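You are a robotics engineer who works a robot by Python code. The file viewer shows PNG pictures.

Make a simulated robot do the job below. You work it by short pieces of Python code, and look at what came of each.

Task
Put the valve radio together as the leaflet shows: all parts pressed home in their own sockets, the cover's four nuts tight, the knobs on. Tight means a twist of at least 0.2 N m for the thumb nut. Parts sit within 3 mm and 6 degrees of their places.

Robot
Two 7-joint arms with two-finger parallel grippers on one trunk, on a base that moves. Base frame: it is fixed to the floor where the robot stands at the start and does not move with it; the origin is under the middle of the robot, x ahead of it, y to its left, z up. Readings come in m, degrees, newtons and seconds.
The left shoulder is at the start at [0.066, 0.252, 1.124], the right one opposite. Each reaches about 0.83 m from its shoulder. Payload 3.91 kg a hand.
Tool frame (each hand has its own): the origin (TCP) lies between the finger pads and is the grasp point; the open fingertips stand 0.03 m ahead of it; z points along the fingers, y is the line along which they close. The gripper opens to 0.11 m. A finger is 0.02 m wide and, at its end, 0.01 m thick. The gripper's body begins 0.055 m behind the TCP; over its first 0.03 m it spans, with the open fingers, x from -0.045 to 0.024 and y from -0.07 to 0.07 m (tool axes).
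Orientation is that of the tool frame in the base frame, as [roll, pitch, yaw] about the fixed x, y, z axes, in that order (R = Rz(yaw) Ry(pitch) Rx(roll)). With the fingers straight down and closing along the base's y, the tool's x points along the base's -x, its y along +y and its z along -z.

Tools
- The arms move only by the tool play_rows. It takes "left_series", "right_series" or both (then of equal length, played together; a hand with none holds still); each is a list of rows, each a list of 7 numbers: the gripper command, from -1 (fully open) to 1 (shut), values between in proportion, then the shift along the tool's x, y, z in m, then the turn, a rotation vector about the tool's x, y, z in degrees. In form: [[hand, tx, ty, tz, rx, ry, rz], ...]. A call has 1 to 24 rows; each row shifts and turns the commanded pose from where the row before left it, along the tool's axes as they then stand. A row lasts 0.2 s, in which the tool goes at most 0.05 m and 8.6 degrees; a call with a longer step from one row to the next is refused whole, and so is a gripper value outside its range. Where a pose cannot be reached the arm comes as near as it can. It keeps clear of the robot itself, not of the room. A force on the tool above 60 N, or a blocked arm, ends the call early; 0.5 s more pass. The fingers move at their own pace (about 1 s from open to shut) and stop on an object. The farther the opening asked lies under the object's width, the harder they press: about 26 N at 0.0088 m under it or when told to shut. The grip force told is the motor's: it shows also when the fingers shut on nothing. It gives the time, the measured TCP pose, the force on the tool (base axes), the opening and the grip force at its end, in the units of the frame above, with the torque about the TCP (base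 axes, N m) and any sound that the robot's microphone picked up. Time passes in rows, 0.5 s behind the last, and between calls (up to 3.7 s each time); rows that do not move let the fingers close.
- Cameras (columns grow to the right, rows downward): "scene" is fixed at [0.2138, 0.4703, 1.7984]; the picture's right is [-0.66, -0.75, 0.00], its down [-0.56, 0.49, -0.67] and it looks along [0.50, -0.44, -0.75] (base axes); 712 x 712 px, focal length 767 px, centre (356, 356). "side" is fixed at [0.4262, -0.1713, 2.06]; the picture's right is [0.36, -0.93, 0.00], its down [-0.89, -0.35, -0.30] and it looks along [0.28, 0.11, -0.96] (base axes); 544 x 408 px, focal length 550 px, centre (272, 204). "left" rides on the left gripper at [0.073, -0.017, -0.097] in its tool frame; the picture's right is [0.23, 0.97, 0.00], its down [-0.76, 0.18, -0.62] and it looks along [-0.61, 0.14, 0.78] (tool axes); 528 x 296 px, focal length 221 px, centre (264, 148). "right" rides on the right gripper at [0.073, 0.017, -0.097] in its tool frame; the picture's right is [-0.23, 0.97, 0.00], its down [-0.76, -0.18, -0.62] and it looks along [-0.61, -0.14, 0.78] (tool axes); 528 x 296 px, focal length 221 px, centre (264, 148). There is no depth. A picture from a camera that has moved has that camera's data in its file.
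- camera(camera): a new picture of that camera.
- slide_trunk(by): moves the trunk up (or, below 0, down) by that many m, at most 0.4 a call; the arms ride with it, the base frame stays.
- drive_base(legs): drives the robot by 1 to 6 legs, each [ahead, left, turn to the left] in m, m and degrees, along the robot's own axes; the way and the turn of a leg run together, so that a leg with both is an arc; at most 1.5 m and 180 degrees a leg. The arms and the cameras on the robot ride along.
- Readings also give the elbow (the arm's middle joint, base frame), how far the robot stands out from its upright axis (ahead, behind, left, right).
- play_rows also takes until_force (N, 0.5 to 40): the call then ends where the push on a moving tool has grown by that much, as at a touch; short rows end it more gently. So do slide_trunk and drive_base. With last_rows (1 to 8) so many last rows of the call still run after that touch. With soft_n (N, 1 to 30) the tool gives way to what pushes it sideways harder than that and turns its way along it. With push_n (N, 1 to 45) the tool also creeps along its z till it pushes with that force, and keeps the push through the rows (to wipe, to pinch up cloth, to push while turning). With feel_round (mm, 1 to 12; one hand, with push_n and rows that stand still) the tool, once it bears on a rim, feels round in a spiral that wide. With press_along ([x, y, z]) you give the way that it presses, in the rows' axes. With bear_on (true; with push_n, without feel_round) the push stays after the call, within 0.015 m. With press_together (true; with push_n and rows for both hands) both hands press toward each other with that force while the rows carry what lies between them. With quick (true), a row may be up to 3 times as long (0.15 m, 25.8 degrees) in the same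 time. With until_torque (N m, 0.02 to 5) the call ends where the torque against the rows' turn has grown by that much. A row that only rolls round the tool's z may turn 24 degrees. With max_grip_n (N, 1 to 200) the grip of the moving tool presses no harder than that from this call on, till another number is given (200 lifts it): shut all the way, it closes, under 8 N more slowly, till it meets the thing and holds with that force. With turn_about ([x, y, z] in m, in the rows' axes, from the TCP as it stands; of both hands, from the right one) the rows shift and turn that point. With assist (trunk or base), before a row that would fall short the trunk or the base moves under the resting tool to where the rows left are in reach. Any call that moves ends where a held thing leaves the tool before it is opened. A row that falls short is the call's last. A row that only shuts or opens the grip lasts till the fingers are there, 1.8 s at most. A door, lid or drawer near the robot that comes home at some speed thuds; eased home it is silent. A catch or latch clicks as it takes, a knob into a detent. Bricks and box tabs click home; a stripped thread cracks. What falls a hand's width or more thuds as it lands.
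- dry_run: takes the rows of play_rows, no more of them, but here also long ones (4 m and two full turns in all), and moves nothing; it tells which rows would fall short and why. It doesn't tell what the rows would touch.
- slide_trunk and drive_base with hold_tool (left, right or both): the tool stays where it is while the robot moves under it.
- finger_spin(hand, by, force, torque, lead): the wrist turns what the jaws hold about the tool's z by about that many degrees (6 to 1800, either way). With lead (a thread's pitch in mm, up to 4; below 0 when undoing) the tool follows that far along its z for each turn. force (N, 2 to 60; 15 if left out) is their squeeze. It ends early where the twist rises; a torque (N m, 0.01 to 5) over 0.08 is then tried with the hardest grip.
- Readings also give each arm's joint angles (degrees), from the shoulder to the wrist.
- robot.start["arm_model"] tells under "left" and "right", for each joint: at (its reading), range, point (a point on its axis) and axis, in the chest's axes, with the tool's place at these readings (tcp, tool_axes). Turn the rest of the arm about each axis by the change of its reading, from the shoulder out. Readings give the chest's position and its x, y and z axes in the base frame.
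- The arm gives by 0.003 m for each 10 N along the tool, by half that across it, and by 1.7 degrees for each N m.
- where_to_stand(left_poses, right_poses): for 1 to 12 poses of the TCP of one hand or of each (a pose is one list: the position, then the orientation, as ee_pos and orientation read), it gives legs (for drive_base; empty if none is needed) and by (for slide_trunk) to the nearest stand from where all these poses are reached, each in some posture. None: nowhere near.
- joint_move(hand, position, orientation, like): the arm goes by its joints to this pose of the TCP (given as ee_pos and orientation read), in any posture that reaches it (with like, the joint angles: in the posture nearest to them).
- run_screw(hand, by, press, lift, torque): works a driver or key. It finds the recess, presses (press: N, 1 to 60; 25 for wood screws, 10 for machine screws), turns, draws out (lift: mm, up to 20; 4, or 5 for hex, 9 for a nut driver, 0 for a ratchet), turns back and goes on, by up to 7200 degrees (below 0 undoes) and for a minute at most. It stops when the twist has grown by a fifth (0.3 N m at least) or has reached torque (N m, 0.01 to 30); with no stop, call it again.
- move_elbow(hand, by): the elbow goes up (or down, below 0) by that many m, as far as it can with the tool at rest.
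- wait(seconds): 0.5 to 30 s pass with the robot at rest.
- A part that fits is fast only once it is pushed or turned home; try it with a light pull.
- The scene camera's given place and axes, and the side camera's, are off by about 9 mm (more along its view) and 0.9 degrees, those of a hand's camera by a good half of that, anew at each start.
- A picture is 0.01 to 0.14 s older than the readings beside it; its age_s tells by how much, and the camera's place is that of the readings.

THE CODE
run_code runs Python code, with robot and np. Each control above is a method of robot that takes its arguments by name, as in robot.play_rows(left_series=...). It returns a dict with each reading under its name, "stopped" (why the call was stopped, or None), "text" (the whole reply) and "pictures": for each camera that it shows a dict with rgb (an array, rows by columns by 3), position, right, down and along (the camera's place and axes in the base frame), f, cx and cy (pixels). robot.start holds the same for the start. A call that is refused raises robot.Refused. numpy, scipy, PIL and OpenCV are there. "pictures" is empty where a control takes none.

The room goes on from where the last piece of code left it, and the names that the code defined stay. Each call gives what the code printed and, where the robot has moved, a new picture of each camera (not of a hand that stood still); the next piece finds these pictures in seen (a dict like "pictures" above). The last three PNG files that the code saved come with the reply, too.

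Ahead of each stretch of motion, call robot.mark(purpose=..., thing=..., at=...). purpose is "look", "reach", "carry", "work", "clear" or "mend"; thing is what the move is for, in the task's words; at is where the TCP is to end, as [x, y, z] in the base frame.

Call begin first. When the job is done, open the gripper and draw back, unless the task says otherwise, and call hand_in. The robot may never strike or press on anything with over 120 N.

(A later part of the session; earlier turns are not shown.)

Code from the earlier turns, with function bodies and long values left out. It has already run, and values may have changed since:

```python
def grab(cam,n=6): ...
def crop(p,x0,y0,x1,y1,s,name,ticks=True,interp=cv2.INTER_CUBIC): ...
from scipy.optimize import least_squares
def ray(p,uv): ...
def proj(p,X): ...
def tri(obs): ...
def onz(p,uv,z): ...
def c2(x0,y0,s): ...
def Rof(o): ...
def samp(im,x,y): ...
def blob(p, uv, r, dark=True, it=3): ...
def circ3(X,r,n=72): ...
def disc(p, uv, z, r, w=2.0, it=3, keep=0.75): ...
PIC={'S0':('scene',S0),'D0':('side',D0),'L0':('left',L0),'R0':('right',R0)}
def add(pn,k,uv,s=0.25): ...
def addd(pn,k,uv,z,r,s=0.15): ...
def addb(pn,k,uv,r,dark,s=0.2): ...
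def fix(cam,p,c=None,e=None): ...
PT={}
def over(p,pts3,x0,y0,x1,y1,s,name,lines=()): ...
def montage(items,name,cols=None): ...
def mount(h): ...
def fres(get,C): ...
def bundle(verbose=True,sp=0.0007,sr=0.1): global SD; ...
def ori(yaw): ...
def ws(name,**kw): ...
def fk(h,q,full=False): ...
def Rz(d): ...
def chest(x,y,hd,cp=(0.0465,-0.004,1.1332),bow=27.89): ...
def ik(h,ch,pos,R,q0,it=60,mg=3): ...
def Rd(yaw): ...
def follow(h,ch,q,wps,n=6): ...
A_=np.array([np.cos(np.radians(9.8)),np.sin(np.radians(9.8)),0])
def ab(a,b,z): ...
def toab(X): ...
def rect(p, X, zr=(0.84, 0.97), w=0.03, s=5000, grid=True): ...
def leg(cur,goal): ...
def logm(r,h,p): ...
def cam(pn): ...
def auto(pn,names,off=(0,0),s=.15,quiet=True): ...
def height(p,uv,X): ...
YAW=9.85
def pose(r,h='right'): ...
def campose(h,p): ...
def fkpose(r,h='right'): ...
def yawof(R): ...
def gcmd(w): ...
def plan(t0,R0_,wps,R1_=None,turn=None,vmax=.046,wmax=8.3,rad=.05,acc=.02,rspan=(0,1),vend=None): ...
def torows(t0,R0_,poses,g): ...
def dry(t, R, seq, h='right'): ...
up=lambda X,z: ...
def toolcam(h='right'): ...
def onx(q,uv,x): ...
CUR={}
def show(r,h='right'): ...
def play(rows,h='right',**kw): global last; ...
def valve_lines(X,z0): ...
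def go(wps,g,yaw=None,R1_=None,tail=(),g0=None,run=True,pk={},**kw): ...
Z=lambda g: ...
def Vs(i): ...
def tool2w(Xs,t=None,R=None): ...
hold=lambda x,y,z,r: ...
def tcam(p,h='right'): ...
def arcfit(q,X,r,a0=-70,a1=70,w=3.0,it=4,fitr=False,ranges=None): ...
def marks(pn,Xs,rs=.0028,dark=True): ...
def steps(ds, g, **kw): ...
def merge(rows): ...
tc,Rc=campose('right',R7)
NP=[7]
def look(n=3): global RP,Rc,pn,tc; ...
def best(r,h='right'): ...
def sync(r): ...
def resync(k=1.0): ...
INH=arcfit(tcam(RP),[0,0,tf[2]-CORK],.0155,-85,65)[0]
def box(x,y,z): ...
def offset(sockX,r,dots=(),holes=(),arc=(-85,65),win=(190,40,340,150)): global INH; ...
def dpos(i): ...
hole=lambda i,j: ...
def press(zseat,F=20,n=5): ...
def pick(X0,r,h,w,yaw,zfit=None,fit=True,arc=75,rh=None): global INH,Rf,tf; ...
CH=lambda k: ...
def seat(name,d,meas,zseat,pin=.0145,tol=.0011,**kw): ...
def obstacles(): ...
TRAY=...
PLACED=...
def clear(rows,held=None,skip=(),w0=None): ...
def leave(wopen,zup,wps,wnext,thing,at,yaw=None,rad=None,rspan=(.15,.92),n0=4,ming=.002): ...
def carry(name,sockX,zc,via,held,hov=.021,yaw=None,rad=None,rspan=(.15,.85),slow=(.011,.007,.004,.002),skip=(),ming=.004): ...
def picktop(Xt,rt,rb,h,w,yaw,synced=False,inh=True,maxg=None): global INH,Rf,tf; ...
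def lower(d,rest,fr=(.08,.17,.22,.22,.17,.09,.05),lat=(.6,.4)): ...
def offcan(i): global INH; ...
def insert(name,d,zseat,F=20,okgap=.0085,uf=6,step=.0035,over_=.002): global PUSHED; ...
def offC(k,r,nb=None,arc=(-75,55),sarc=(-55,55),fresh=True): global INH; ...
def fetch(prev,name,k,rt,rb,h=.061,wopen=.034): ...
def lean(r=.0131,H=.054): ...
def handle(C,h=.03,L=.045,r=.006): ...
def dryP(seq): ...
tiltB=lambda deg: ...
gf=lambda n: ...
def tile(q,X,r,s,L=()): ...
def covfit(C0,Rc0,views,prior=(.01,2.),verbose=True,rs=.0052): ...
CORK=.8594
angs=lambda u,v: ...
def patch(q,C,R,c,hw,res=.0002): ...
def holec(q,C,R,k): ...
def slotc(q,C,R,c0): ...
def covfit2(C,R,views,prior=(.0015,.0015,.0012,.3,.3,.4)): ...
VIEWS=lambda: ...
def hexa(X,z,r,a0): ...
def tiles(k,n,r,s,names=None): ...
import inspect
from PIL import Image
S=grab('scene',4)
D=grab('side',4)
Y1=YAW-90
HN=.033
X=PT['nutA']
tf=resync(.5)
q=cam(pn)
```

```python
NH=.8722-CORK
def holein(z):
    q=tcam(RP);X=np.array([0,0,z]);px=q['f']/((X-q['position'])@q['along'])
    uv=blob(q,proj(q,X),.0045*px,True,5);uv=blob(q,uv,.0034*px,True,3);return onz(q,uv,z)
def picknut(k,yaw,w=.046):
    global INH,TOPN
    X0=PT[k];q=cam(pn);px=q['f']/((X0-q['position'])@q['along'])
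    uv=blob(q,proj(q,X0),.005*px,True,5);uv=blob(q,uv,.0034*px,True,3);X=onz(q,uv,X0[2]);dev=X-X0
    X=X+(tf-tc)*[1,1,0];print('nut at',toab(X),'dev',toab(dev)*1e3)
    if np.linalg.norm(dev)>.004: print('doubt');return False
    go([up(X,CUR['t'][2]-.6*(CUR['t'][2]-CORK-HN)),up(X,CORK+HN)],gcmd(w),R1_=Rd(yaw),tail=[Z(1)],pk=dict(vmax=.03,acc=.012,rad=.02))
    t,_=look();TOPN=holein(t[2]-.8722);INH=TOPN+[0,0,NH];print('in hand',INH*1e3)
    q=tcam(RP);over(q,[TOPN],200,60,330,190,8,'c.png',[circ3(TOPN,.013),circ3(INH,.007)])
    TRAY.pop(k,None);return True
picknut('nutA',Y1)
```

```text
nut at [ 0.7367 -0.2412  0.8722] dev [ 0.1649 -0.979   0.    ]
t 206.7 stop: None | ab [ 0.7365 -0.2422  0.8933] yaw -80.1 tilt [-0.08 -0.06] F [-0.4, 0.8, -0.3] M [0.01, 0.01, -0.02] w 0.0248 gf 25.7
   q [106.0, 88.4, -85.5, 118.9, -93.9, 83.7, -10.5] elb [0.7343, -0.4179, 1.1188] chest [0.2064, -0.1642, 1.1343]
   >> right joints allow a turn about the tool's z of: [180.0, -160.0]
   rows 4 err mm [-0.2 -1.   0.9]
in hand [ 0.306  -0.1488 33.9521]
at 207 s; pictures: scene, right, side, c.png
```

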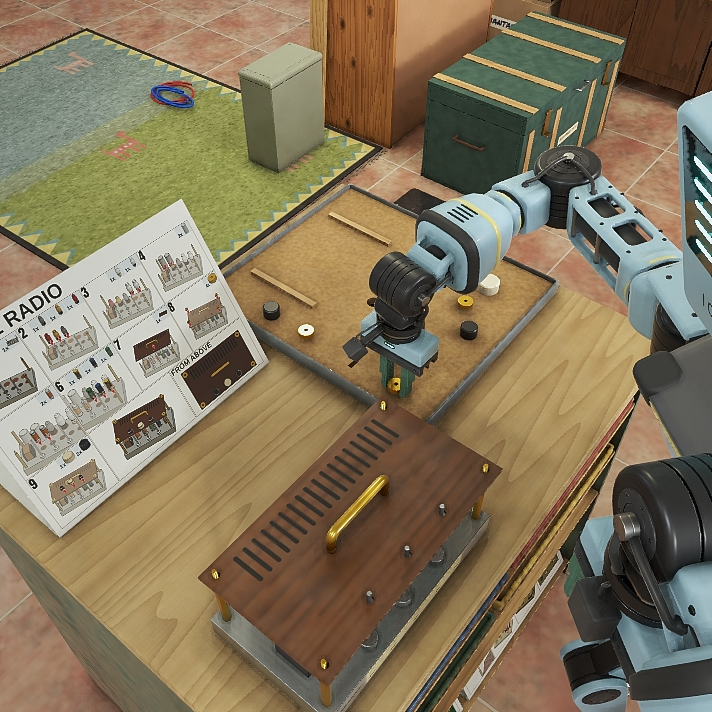

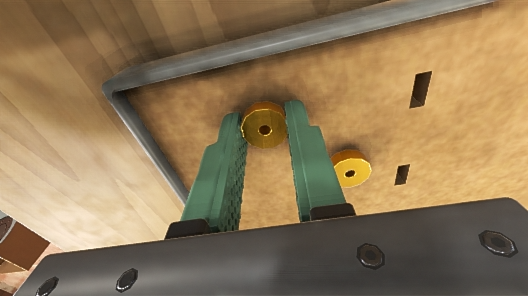

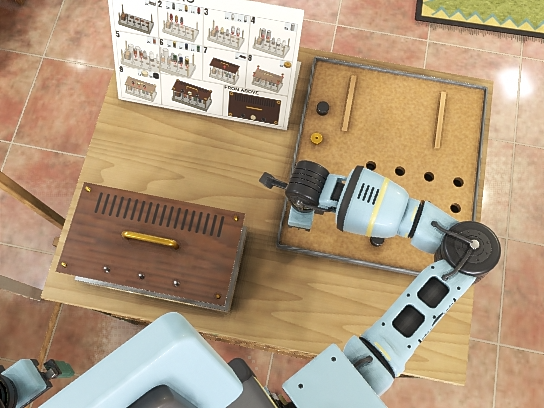

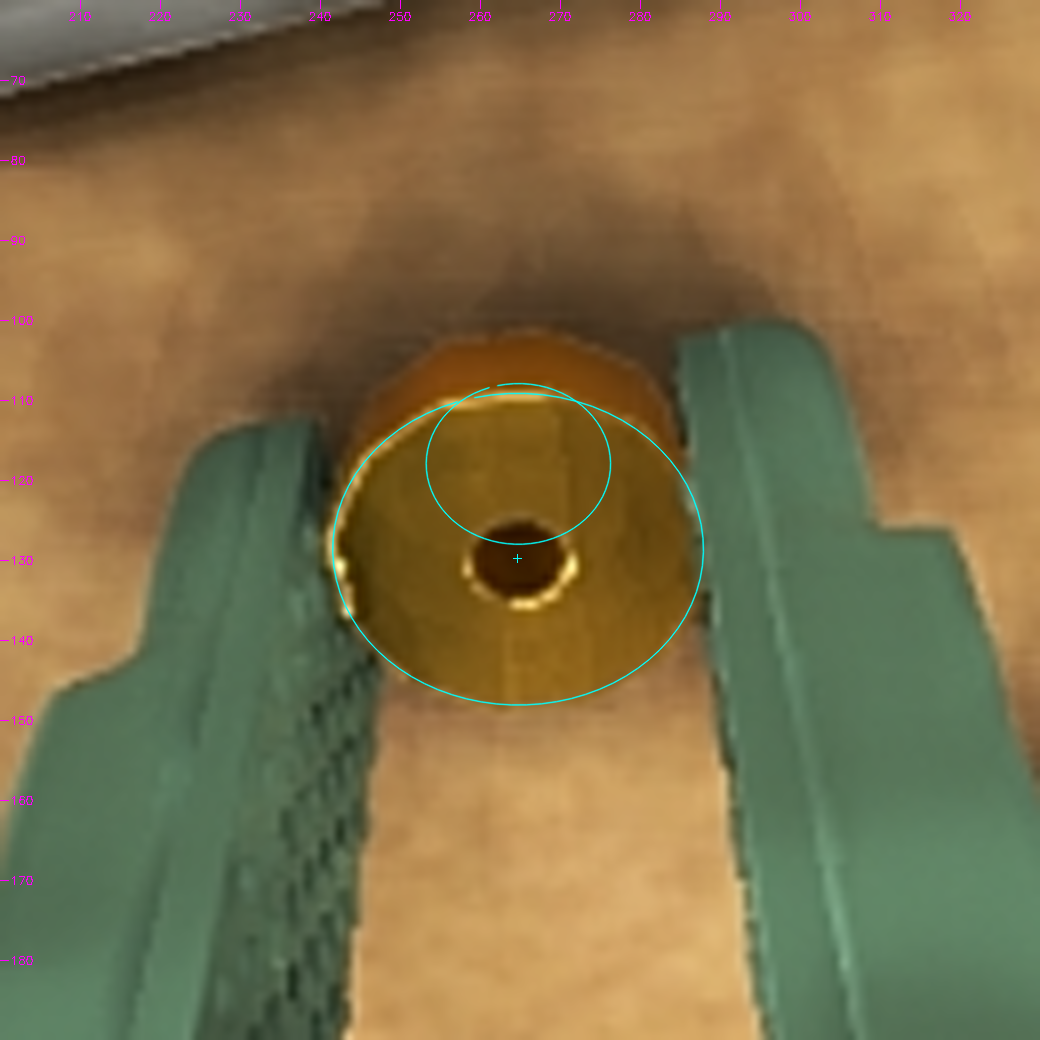

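```python
ZT=.9993;COV=.989
for k in('postFL','postFR','postNL','postNR'): PT[k]=up(PT[k],ZT)
r=carry('thumb nut',PT['postFR'],1.085,[],(.0135,INH[2]),hov=.031,yaw=Y1,rad=[.07,.02],slow=(.006,.004,.002),skip=('postFR',))
tf,Rf=look();print(toab(tf),toab(tf-tc)*1e3)
TOPN=holein(TOPN[2]);print(TOPN*1e3)
X=PT['postFR'];over(cam(pn),[X,up(X,COV)],225,60,305,160,12,'a.png',[circ3(X,.002),circ3(up(X,COV),.003)])
crop(RP,225,60,305,160,12,'b.png')
```

```text
gaps mm [(('cov50', 'part'), 10), (('cov51', 'part'), 10), (('cov40', 'part'), 11), (('cov40', 'f-1'), 14)]
t 209.5 stop: None | ab [ 0.6678 -0.1132  1.0639] yaw -80.1 tilt [-0.09 -0.04] F [-0.1, -0.5, -0.7] M [-0.02, -0.02, -0.02] w 0.0248 gf 26.2
   q [123.5, 63.0, -74.5, 114.7, -78.5, 107.6, 12.7] elb [0.7626, -0.2769, 1.1544] chest [0.2045, -0.1658, 1.1381]
   >> right joints allow a turn about the tool's z of: [160.0, -180.0]
   rows 12 err mm [ -0.7  -0.1 -12.4]
   err mm [-0.7 -0.1 -0.4]
[ 0.668  -0.1128  1.0637] [-0.3179 -0.6876  0.318 ]
[ 0.2699 -0.1204 21.1521]
at 210 s; pictures: scene, right, side, a.png, b.png
```

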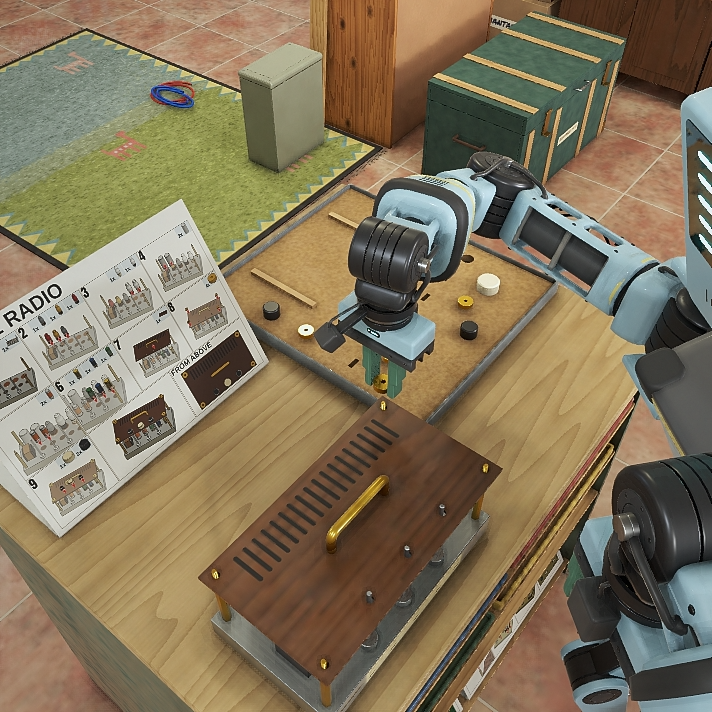

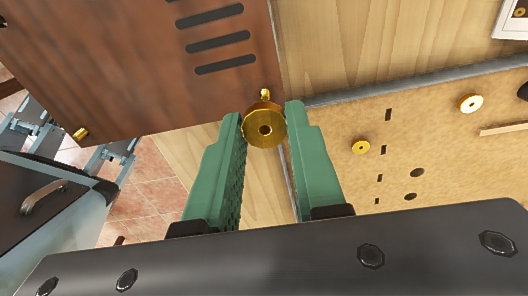

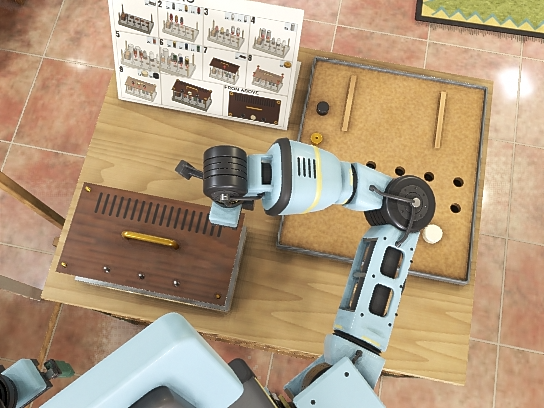

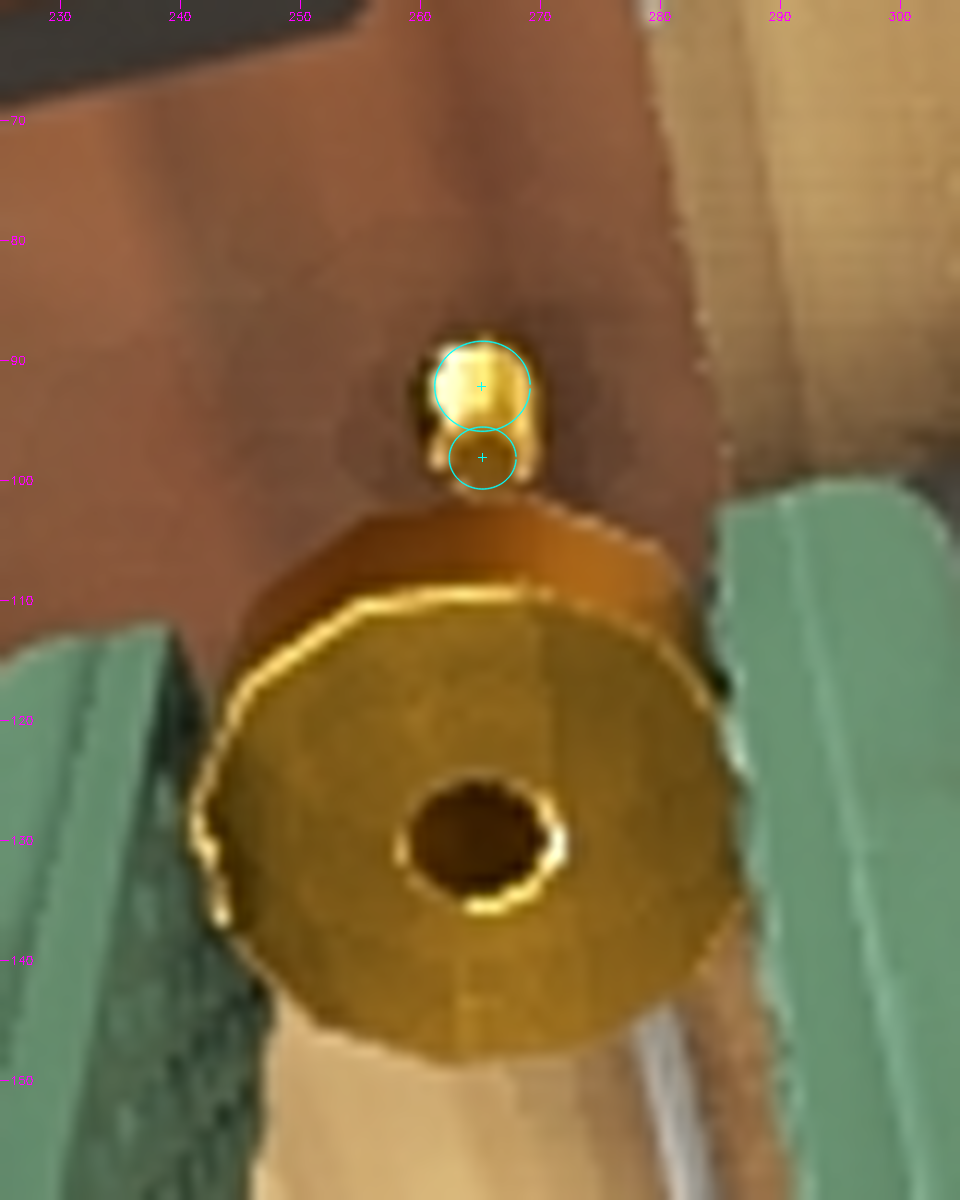

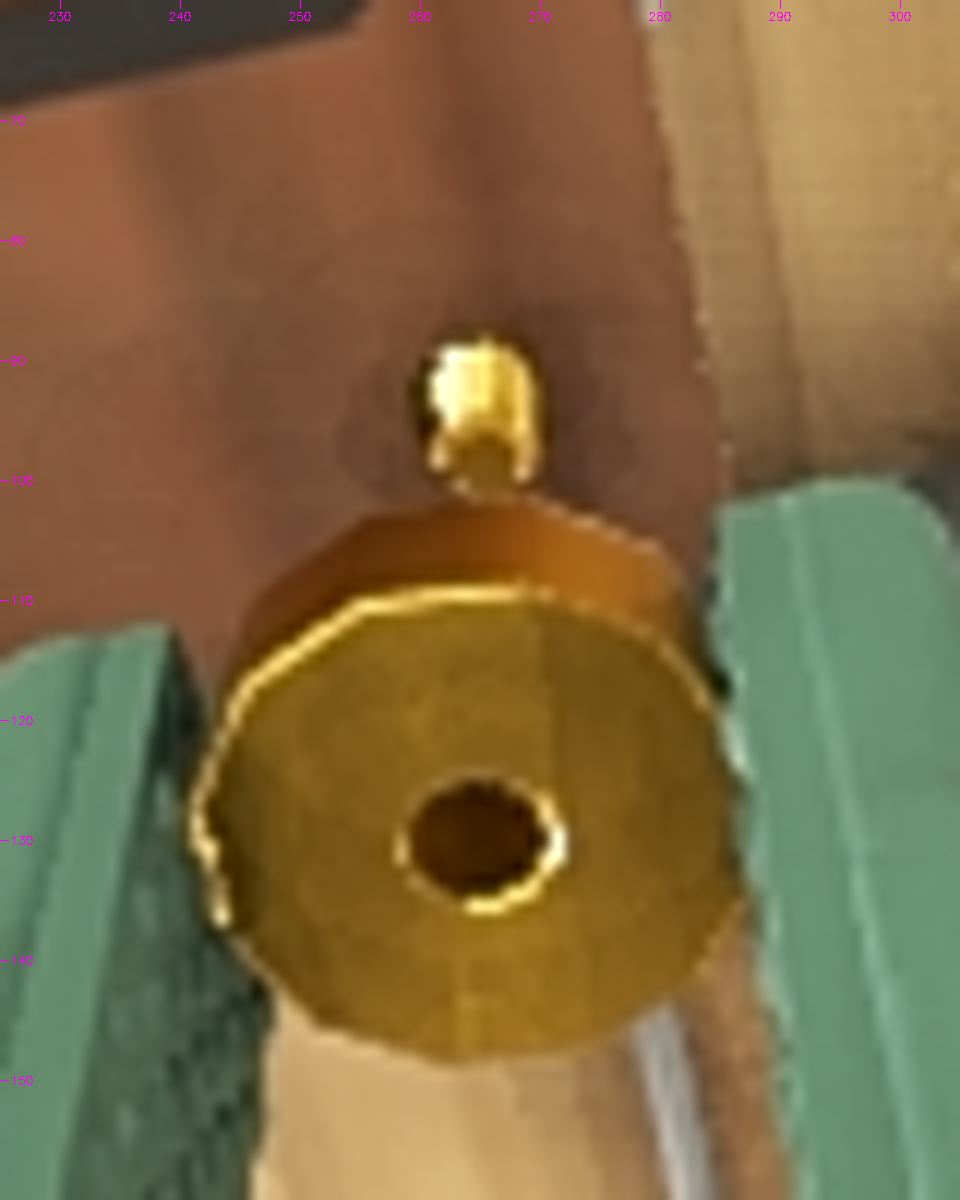

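```python
q=cam(pn);Xs=onz(q,np.array([265.35,98.5]),ZT);INH=TOPN+[0,0,NH]
d=Xs-tool2w(INH);d[2]=ZT-(tf[2]-INH[2]);print('stud',toab(Xs),'offset mm',toab(d)*1e3)
def setnut(d,uf=4,over_=.004):
    robot.mark(purpose='carry',thing='thumb nut',at=[float(x) for x in CUR['t']+d])
    n=int(np.ceil((-d[2]+over_)/.0042));dz=(d[2]-over_)/n
    r=steps([[d[0]*.6,d[1]*.6,dz],[d[0]*.4,d[1]*.4,dz]]+[[0,0,dz]]*(n-2),1,until_force=uf)
    t,_=look();print('nut bottom z',t[2]-INH[2],toab(t),'hole',holein(TOPN[2])*1e3)
    return r
r=setnut(d)
crop(RP,215,80,315,170,10,'a.png')
S=grab('scene',4);crop(S,355,365,415,425,14,'b.png')
```

```text
stud [ 0.6684 -0.1131  0.9993] offset mm [  0.1178  -1.2945 -30.4054]
t 212.1 stop: stopped in row 9 (right hand): the force on the tool changed by as much as was asked; the commanded pose now lies on the row's line, as far along as the tool got | ab [ 0.6677 -0.1143  1.0324] yaw -80.0 tilt [-0.08 -0.07] F [0.6, -0.4, -0.6] M [-0.01, 0.01, -0.01] w 0.0248 gf 25.8
   q [119.8, 64.4, -75.5, 116.9, -81.5, 104.3, 12.5] elb [0.7627, -0.2802, 1.1435] chest [0.2046, -0.1657, 1.1381]
   >> right joints allow a turn about the tool's z of: [160.0, -180.0]
   >> stopped in row 9 (right hand): the force on the tool changed by as much as was asked; the commanded pose now lies on the row's line, as far along as the tool got
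nut bottom z 0.9984908075485984 [ 0.6674 -0.1139  1.0324] hole [ 0.2242 -0.138  21.1521]
at 212 s; pictures: scene, right, side, a.png, b.png
```

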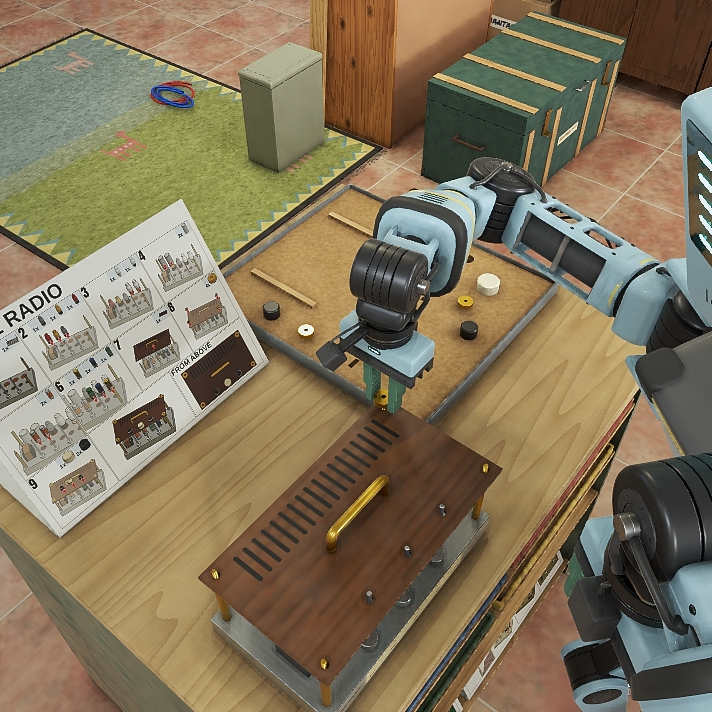

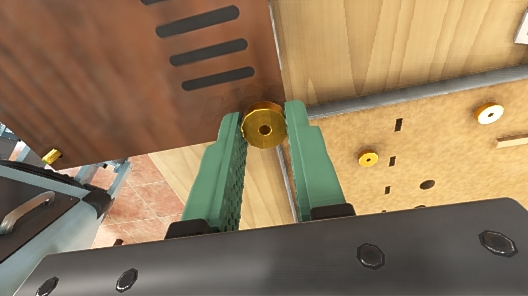

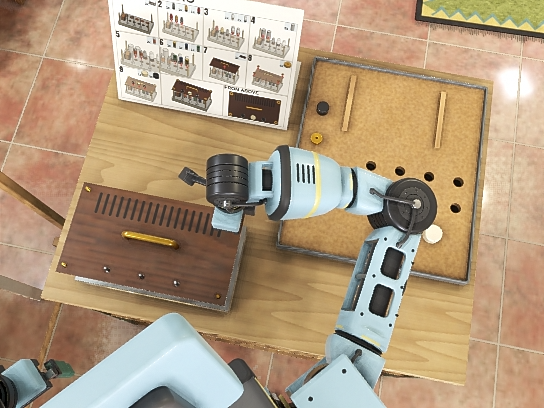

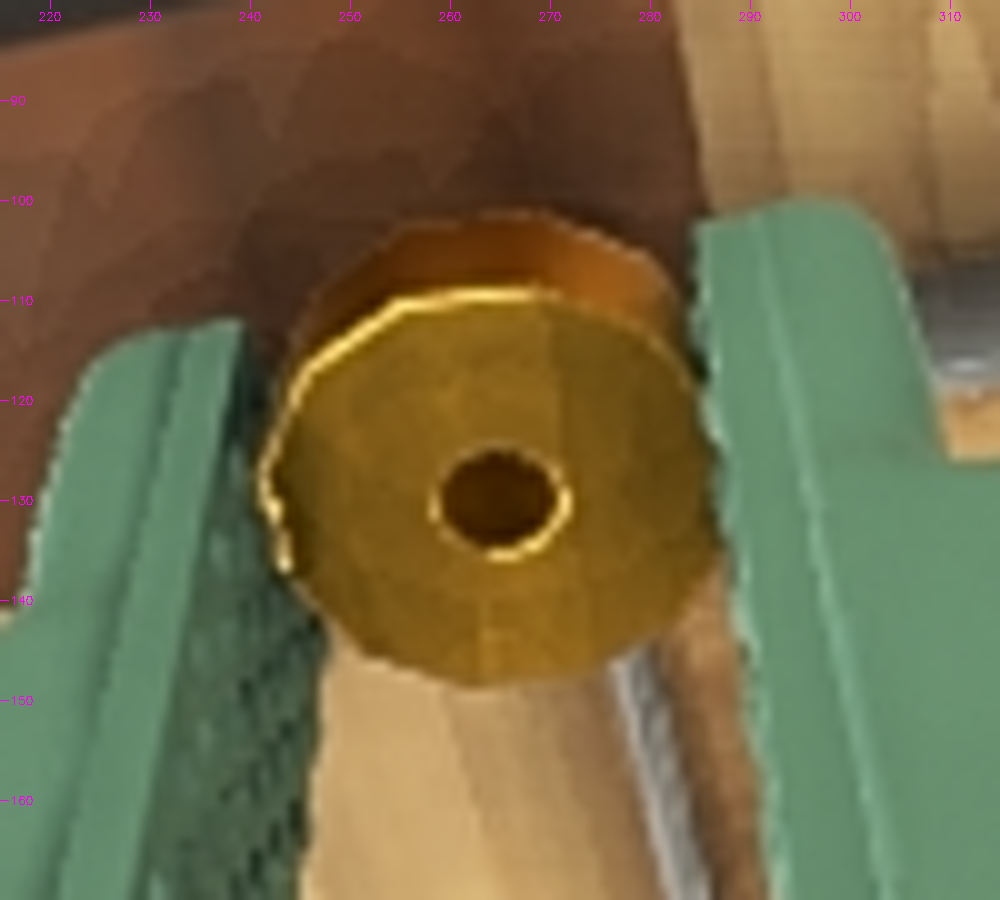

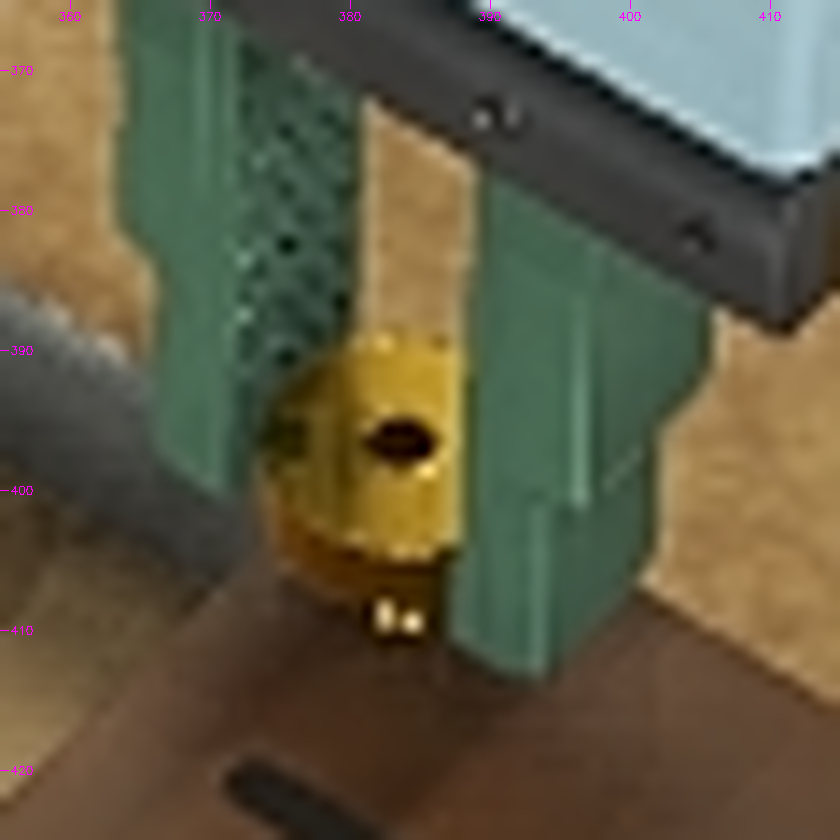

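```python
from scipy.ndimage import gaussian_filter
def covshift(p0,p1,box,z=COV):
    """camera shift (dx,dy,dz,yaw) that makes picture p1 agree with p0 on the cover's plane"""
    q0,q1=dict(cam(p0)),dict(cam(p1))
    a,b=np.meshgrid(np.arange(box[0],box[1],.0006),np.arange(box[2],box[3],.0006));X=np.stack([ab(x,y,z) for x,y in zip(a.ravel(),b.ravel())])
    def im(q,X):
        u=proj(q,X);v=samp(q['rgb'],u[:,0],u[:,1]).astype(float);g=np.log(v[:,0]+5).reshape(a.shape)
        ok=((u[:,0]>3)&(u[:,0]<525)&(u[:,1]>3)&(u[:,1]<293)).reshape(a.shape)
        return gaussian_filter(g,1.2)-gaussian_filter(g,8),ok
    g0,ok0=im(q0,X);_,ok1=im(q1,X);ok=gaussian_filter((ok0&ok1).astype(float),4)>.99;c=q1['position']
    def f(x):
        Y=(X-c-x[:3]*1e-3)@Rz(x[3])+c
        return (im(q1,Y)[0]-g0)[ok]
    o=least_squares(f,[0,0,0,0],diff_step=None,x_scale=1,jac=lambda x:np.stack([(f(x+e)-f(x-e))/.2 for e in np.eye(4)*.1],1),loss='soft_l1',f_scale=.05)
    print('shift',toab(o.x[:3]),'yaw',round(o.x[3],2),'n',ok.sum(),'rms',np.std(o.fun).round(3),np.std(g0[ok]).round(3))
    return o.x
ph='R%d'%(NP[0]-1);x=covshift(ph,pn,(.56,.690,-.09,-.03))
c=cam(pn)['position'];N=(tool2w(INH)-c)@Rz(x[3]).T+c+x[:3]*1e-3
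print('nut-stud mm',toab(N-Xs)*1e3)
x=covshift(ph,pn,(.60,.678,-.09,-.035));N=(tool2w(INH)-c)@Rz(x[3]).T+c+x[:3]*1e-3
print('nut-stud mm',toab(N-Xs)*1e3)
```

```text
shift [0.6816 0.0196 0.0801] yaw 0.14 n 14270 rms 0.017 0.145
nut-stud mm [-0.5581  0.0052 -0.7297]
shift [0.6702 0.0268 0.076 ] yaw 0.15 n 7918 rms 0.017 0.192
nut-stud mm [-0.5546  0.0091 -0.7337]
at 212 s; pictures: none, as the robot has not moved
```

```python
robot.mark(purpose='work',thing='thumb nut',at=[float(x) for x in up(Xs,COV+INH[2])])
e=CUR['R'].T@(A_*.0004 if len(A_)==3 else np.r_[A_,0]*.0004)
rows=[[1,float(e[0]),float(e[1]),0,0,0,0]]+[[1,0,0,0,0,0,a] for a in (10,20,24,24,24,24,16,8)]
r=play(rows,push_n=4,until_torque=.15)
t,Rf=look();print('nut bottom z',t[2]-INH[2],toab(t),'hole',holein(TOPN[2])*1e3)
crop(RP,215,80,315,170,10,'a.png')
```

```text
t 214.6 stop: None | ab [ 0.6673 -0.1132  1.0269] yaw 129.8 tilt [0.12 0.19] F [-1.8, 1.6, 2.5] M [0.0, 0.07, 0.05] w 0.0247 gf 25.5
   q [117.8, 64.3, -74.2, 117.1, -82.6, 104.3, 162.7] elb [0.7631, -0.282, 1.1354] chest [0.2042, -0.1655, 1.1381]
   >> right joints allow a turn about the tool's z of: [10.0, -330.0]
nut bottom z 0.9930452175285099 [ 0.6679 -0.1129  1.027 ] hole [ 0.0454  0.0129 21.1521]
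at 215 s; pictures: scene, right, side, a.png
```

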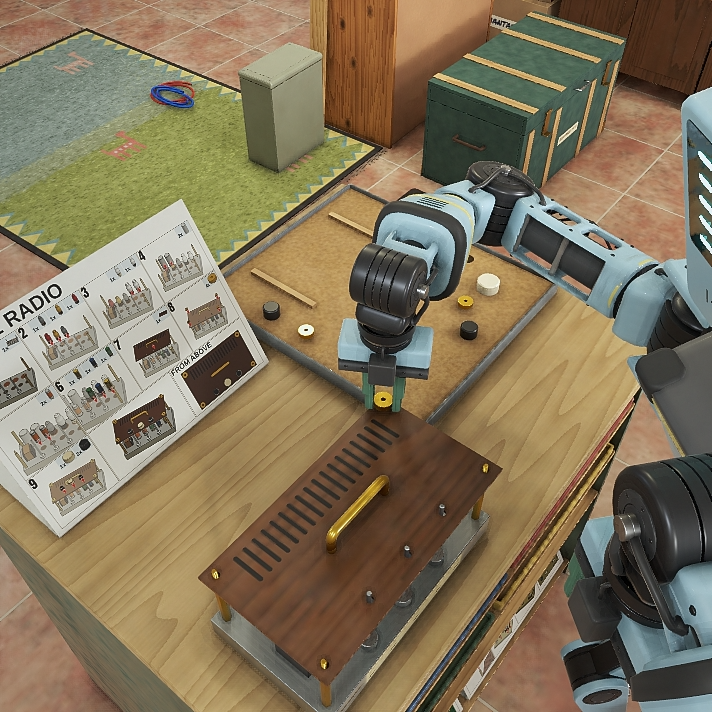

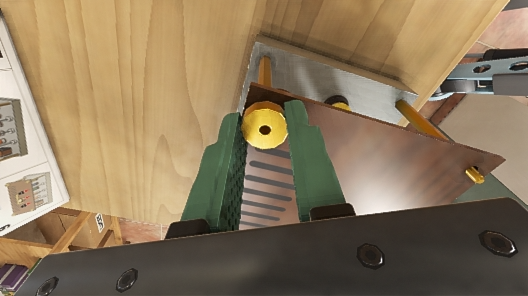

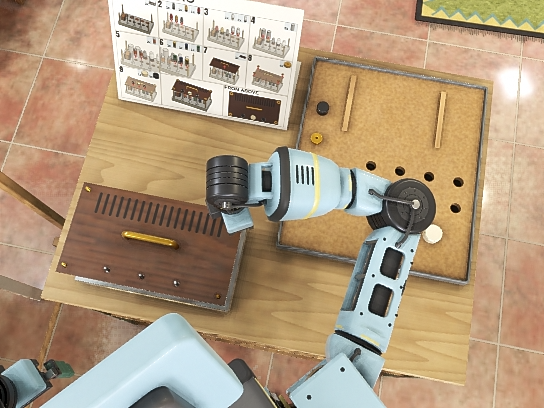

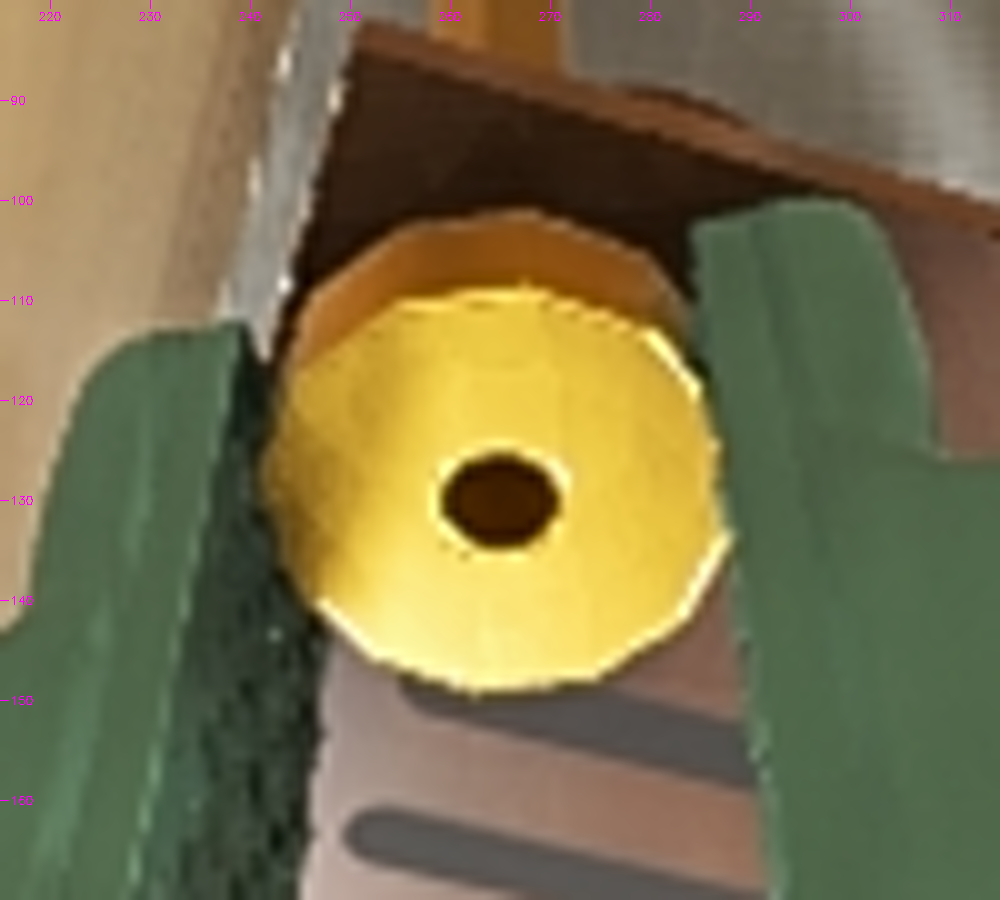

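```python
last=robot.finger_spin(hand='right',by=1800,lead=1.0,torque=.32,force=15);show(last)
t,Rf=look();print(toab(t),'hole',holein(TOPN[2])*1e3)
crop(RP,205,70,325,180,9,'a.png')
S=grab('scene',4);crop(S,355,365,415,425,14,'b.png')
```

```text
t 278.7 stop: None | ab [ 0.668  -0.1136  1.0254] yaw 139.3 tilt [ 0.37 -0.22] F [-0.1, 0.1, 0.3] M [-0.02, 0.03, 0.0] w 0.0387 gf 0.0
   q [96.9, 59.3, -48.2, 117.4, -88.7, 115.5, 154.0] elb [0.7612, -0.2629, 1.0799] chest [0.2045, -0.1657, 1.1381]
   >> fingers rolled: 1070.0
   >> strokes: 7
[ 0.6682 -0.1125  1.025 ] hole [ 0.4906  0.1862 21.1521]
at 279 s; pictures: scene, right, side, a.png, b.png
```

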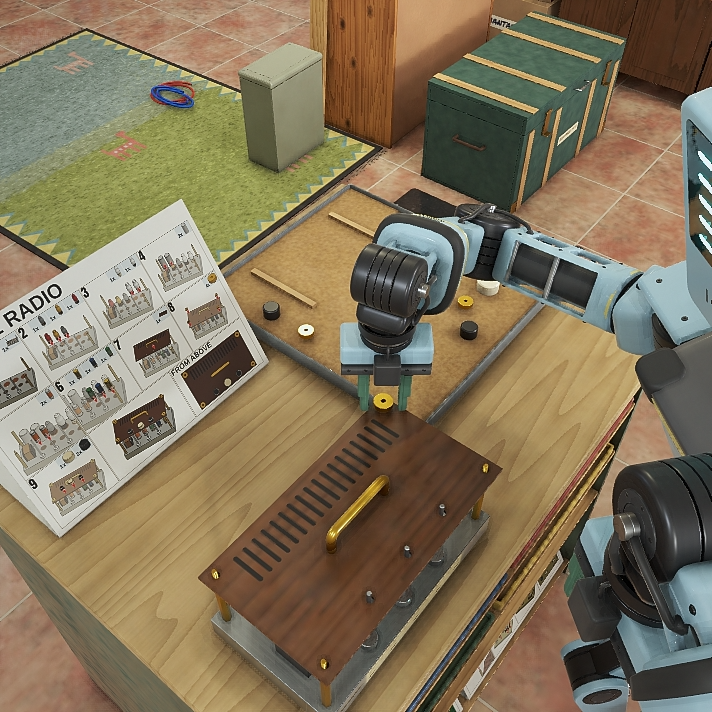

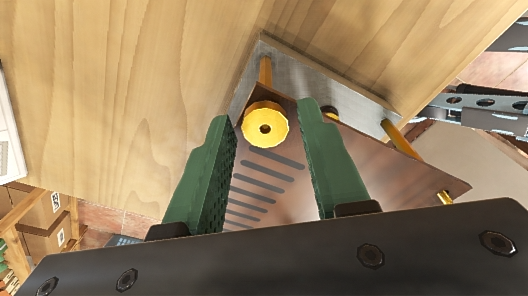

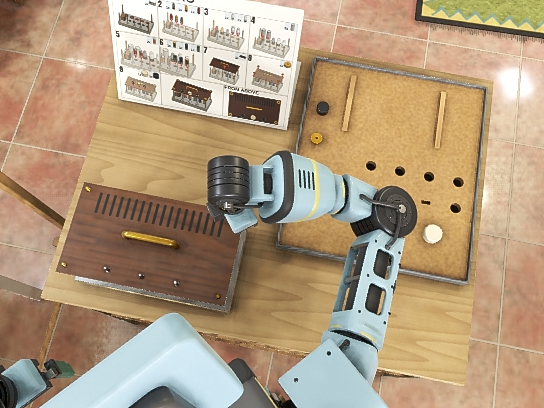

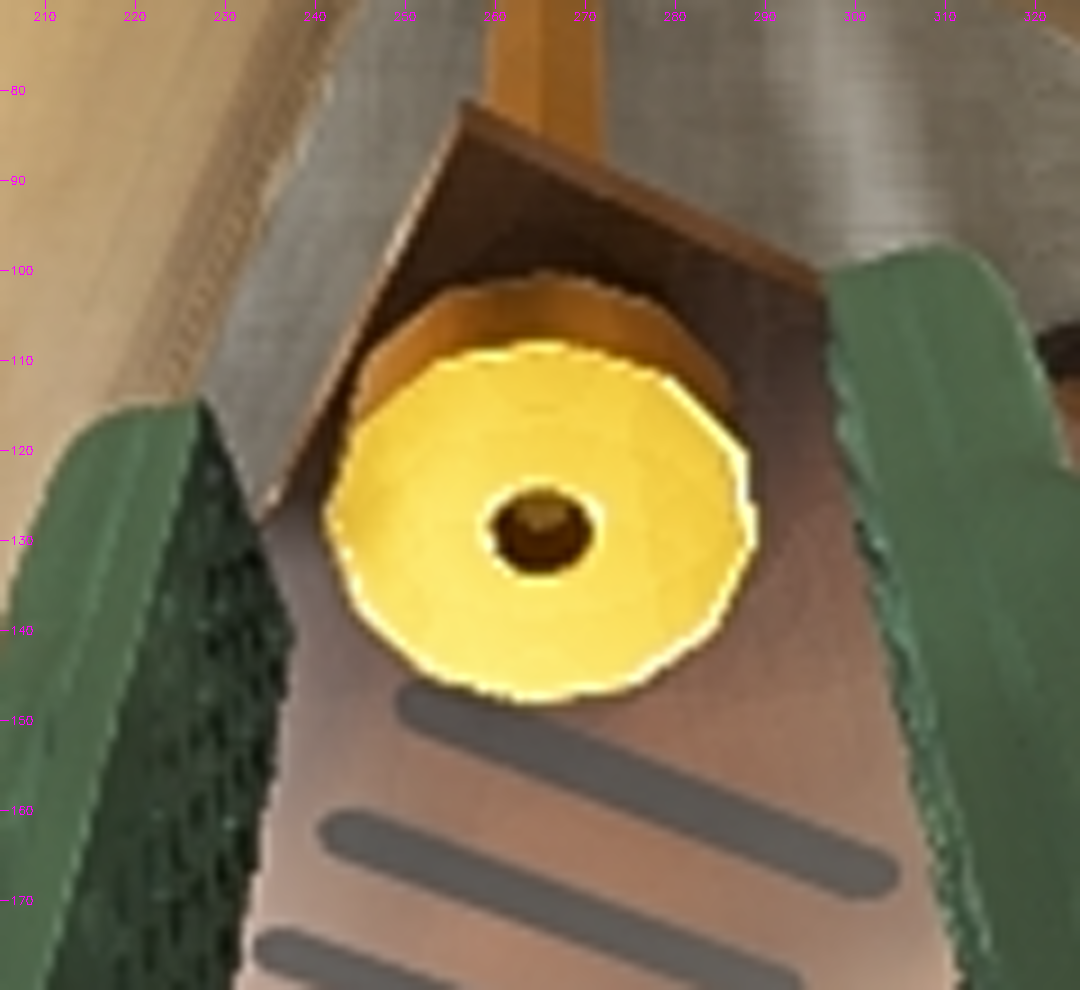

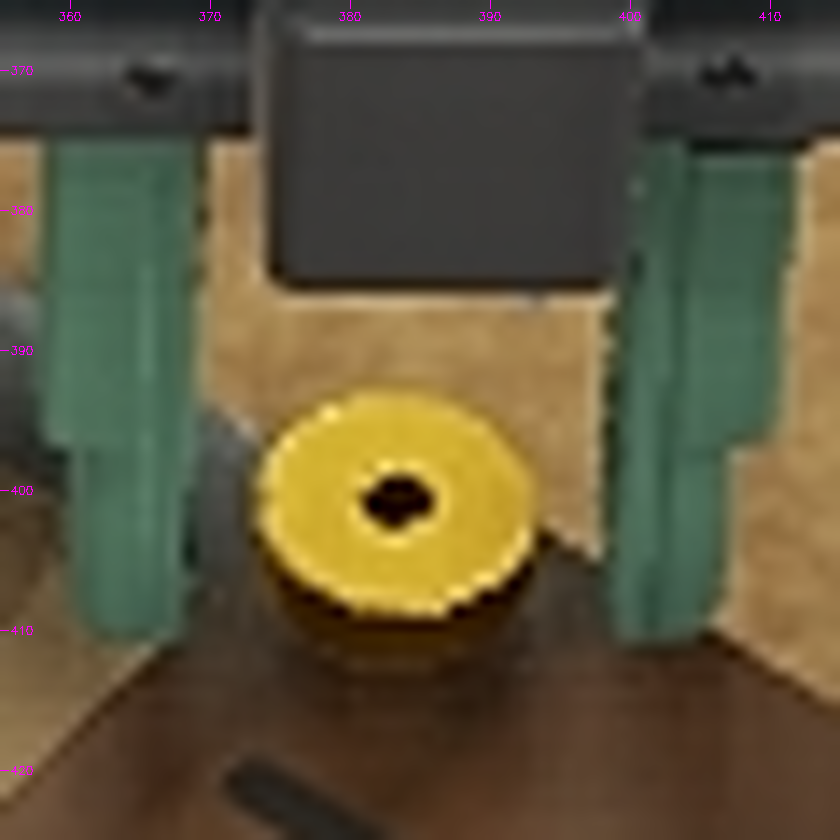

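```python
print(last['text']);print([k for k in last.keys()])
PIC['Sn']=('scene',S);qs=cam('Sn')
uv=blob(qs,np.array([383.3,400.7]),3.5,True,4)
for z in(1.001,1.002,1.003,1.004): print(z,toab(onz(qs,uv,z)), toab(tool2w(holein(t[2]-z))))
```

```text
t: 278.7
left_ee_pos: [0.2639, 0.1504, 1.2035]
left_orientation: [-179.9, 0.0, -121.2]
left_wrist_force: [0.7, 0.3, 0.2]
left_mean force: [-0.04, -0.12, -0.03]
left_moment: [-0.02, 0.0, 0.02]
left_gripper_width: 0.1101
left_finger_force: 0.0
left_joint angles: [147.7, 31.4, -74.6, 111.2, 127.0, -107.0, 89.2]
left_elbow: [0.0025, 0.2729, 1.2842]
right_ee_pos: [0.6775, 0.0029, 1.0251]
right_orientation: [-179.6, 0.2, -40.7]
right_wrist_force: [-0.1, 0.1, 0.3]
right_mean force: [-0.17, 0.22, -0.03]
right_moment: [-0.02, 0.03, 0.0]
right_gripper_width: 0.0387
right_finger_force: 0.0
right_joint angles: [96.9, 59.3, -48.2, 117.4, -88.7, 115.5, 154.0]
right_elbow: [0.7612, -0.2629, 1.0799]
trunk travel left (down, up): [-0.392, 0.122]
robot x, y, heading: [0.181, -0.2074, 58.8]
stands out: [0.494, 0.294, 0.469, 0.605]
chest position: [0.2045, -0.1657, 1.1381]
chest axes: [[0.4596, 0.7585, -0.462], [-0.8553, 0.5182, 0.0], [0.2394, 0.3951, 0.8869]]
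fingers rolled: 1070.0
strokes: 7
['stopped', 'text', 't', 'left_ee_pos', 'left_orientation', 'left_wrist_force', 'left_mean force', 'left_moment', 'left_gripper_width', 'left_finger_force', 'left_joint angles', 'left_elbow', 'right_ee_pos', 'right_orientation', 'right_wrist_force', 'right_mean force', 'right_moment', 'right_gripper_width', 'right_finger_force', 'right_joint angles', 'right_elbow', 'trunk travel left (down, up)', 'robot x, y, heading', 'stands out', 'chest position', 'chest axes', 'fingers rolled', 'strokes', 'pictures']
1.001 [ 0.6684 -0.1135  1.001 ] [ 0.6679 -0.1095  1.0004]
1.002 [ 0.6679 -0.1128  1.002 ] [ 0.6682 -0.1101  1.0014]
1.003 [ 0.6674 -0.1121  1.003 ] [ 0.6685 -0.1107  1.0024]
1.004 [ 0.667  -0.1115  1.004 ] [ 0.6688 -0.1113  1.0034]
at 279 s; pictures: none, as the robot has not moved
```

```python
last=robot.finger_spin(hand='right',by=720,lead=1.0,torque=.32,force=15);show(last)
t,Rf=look();print(toab(t),'hole',holein(TOPN[2])*1e3)
crop(RP,205,70,325,180,9,'a.png')
S=grab('scene',4);crop(S,355,365,415,425,14,'b.png');PIC['Sn']=('scene',S);qs=cam('Sn')
uv=blob(qs,np.array([383.3,400.7]),3.5,True,4);print(uv,toab(onz(qs,uv,1.002)))
```

```text
t 334.6 stop: None | ab [ 0.6686 -0.1142  1.0245] yaw -40.5 tilt [-0.09  0.6 ] F [-0.8, -0.4, 0.6] M [0.02, 0.01, -0.01] w 0.0388 gf 0.1
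   q [96.5, 59.4, -47.7, 117.3, -88.6, 115.4, -26.5] elb [0.7597, -0.2632, 1.0804] chest [0.2045, -0.1656, 1.1378]
   >> fingers rolled: 720.0
   >> strokes: 6
[ 0.6683 -0.1136  1.0242] hole [ 0.7549  0.095  21.1521]
[383.3746 401.0981] [ 0.6677 -0.1124  1.002 ]
at 335 s; pictures: scene, right, side, a.png, b.png
```

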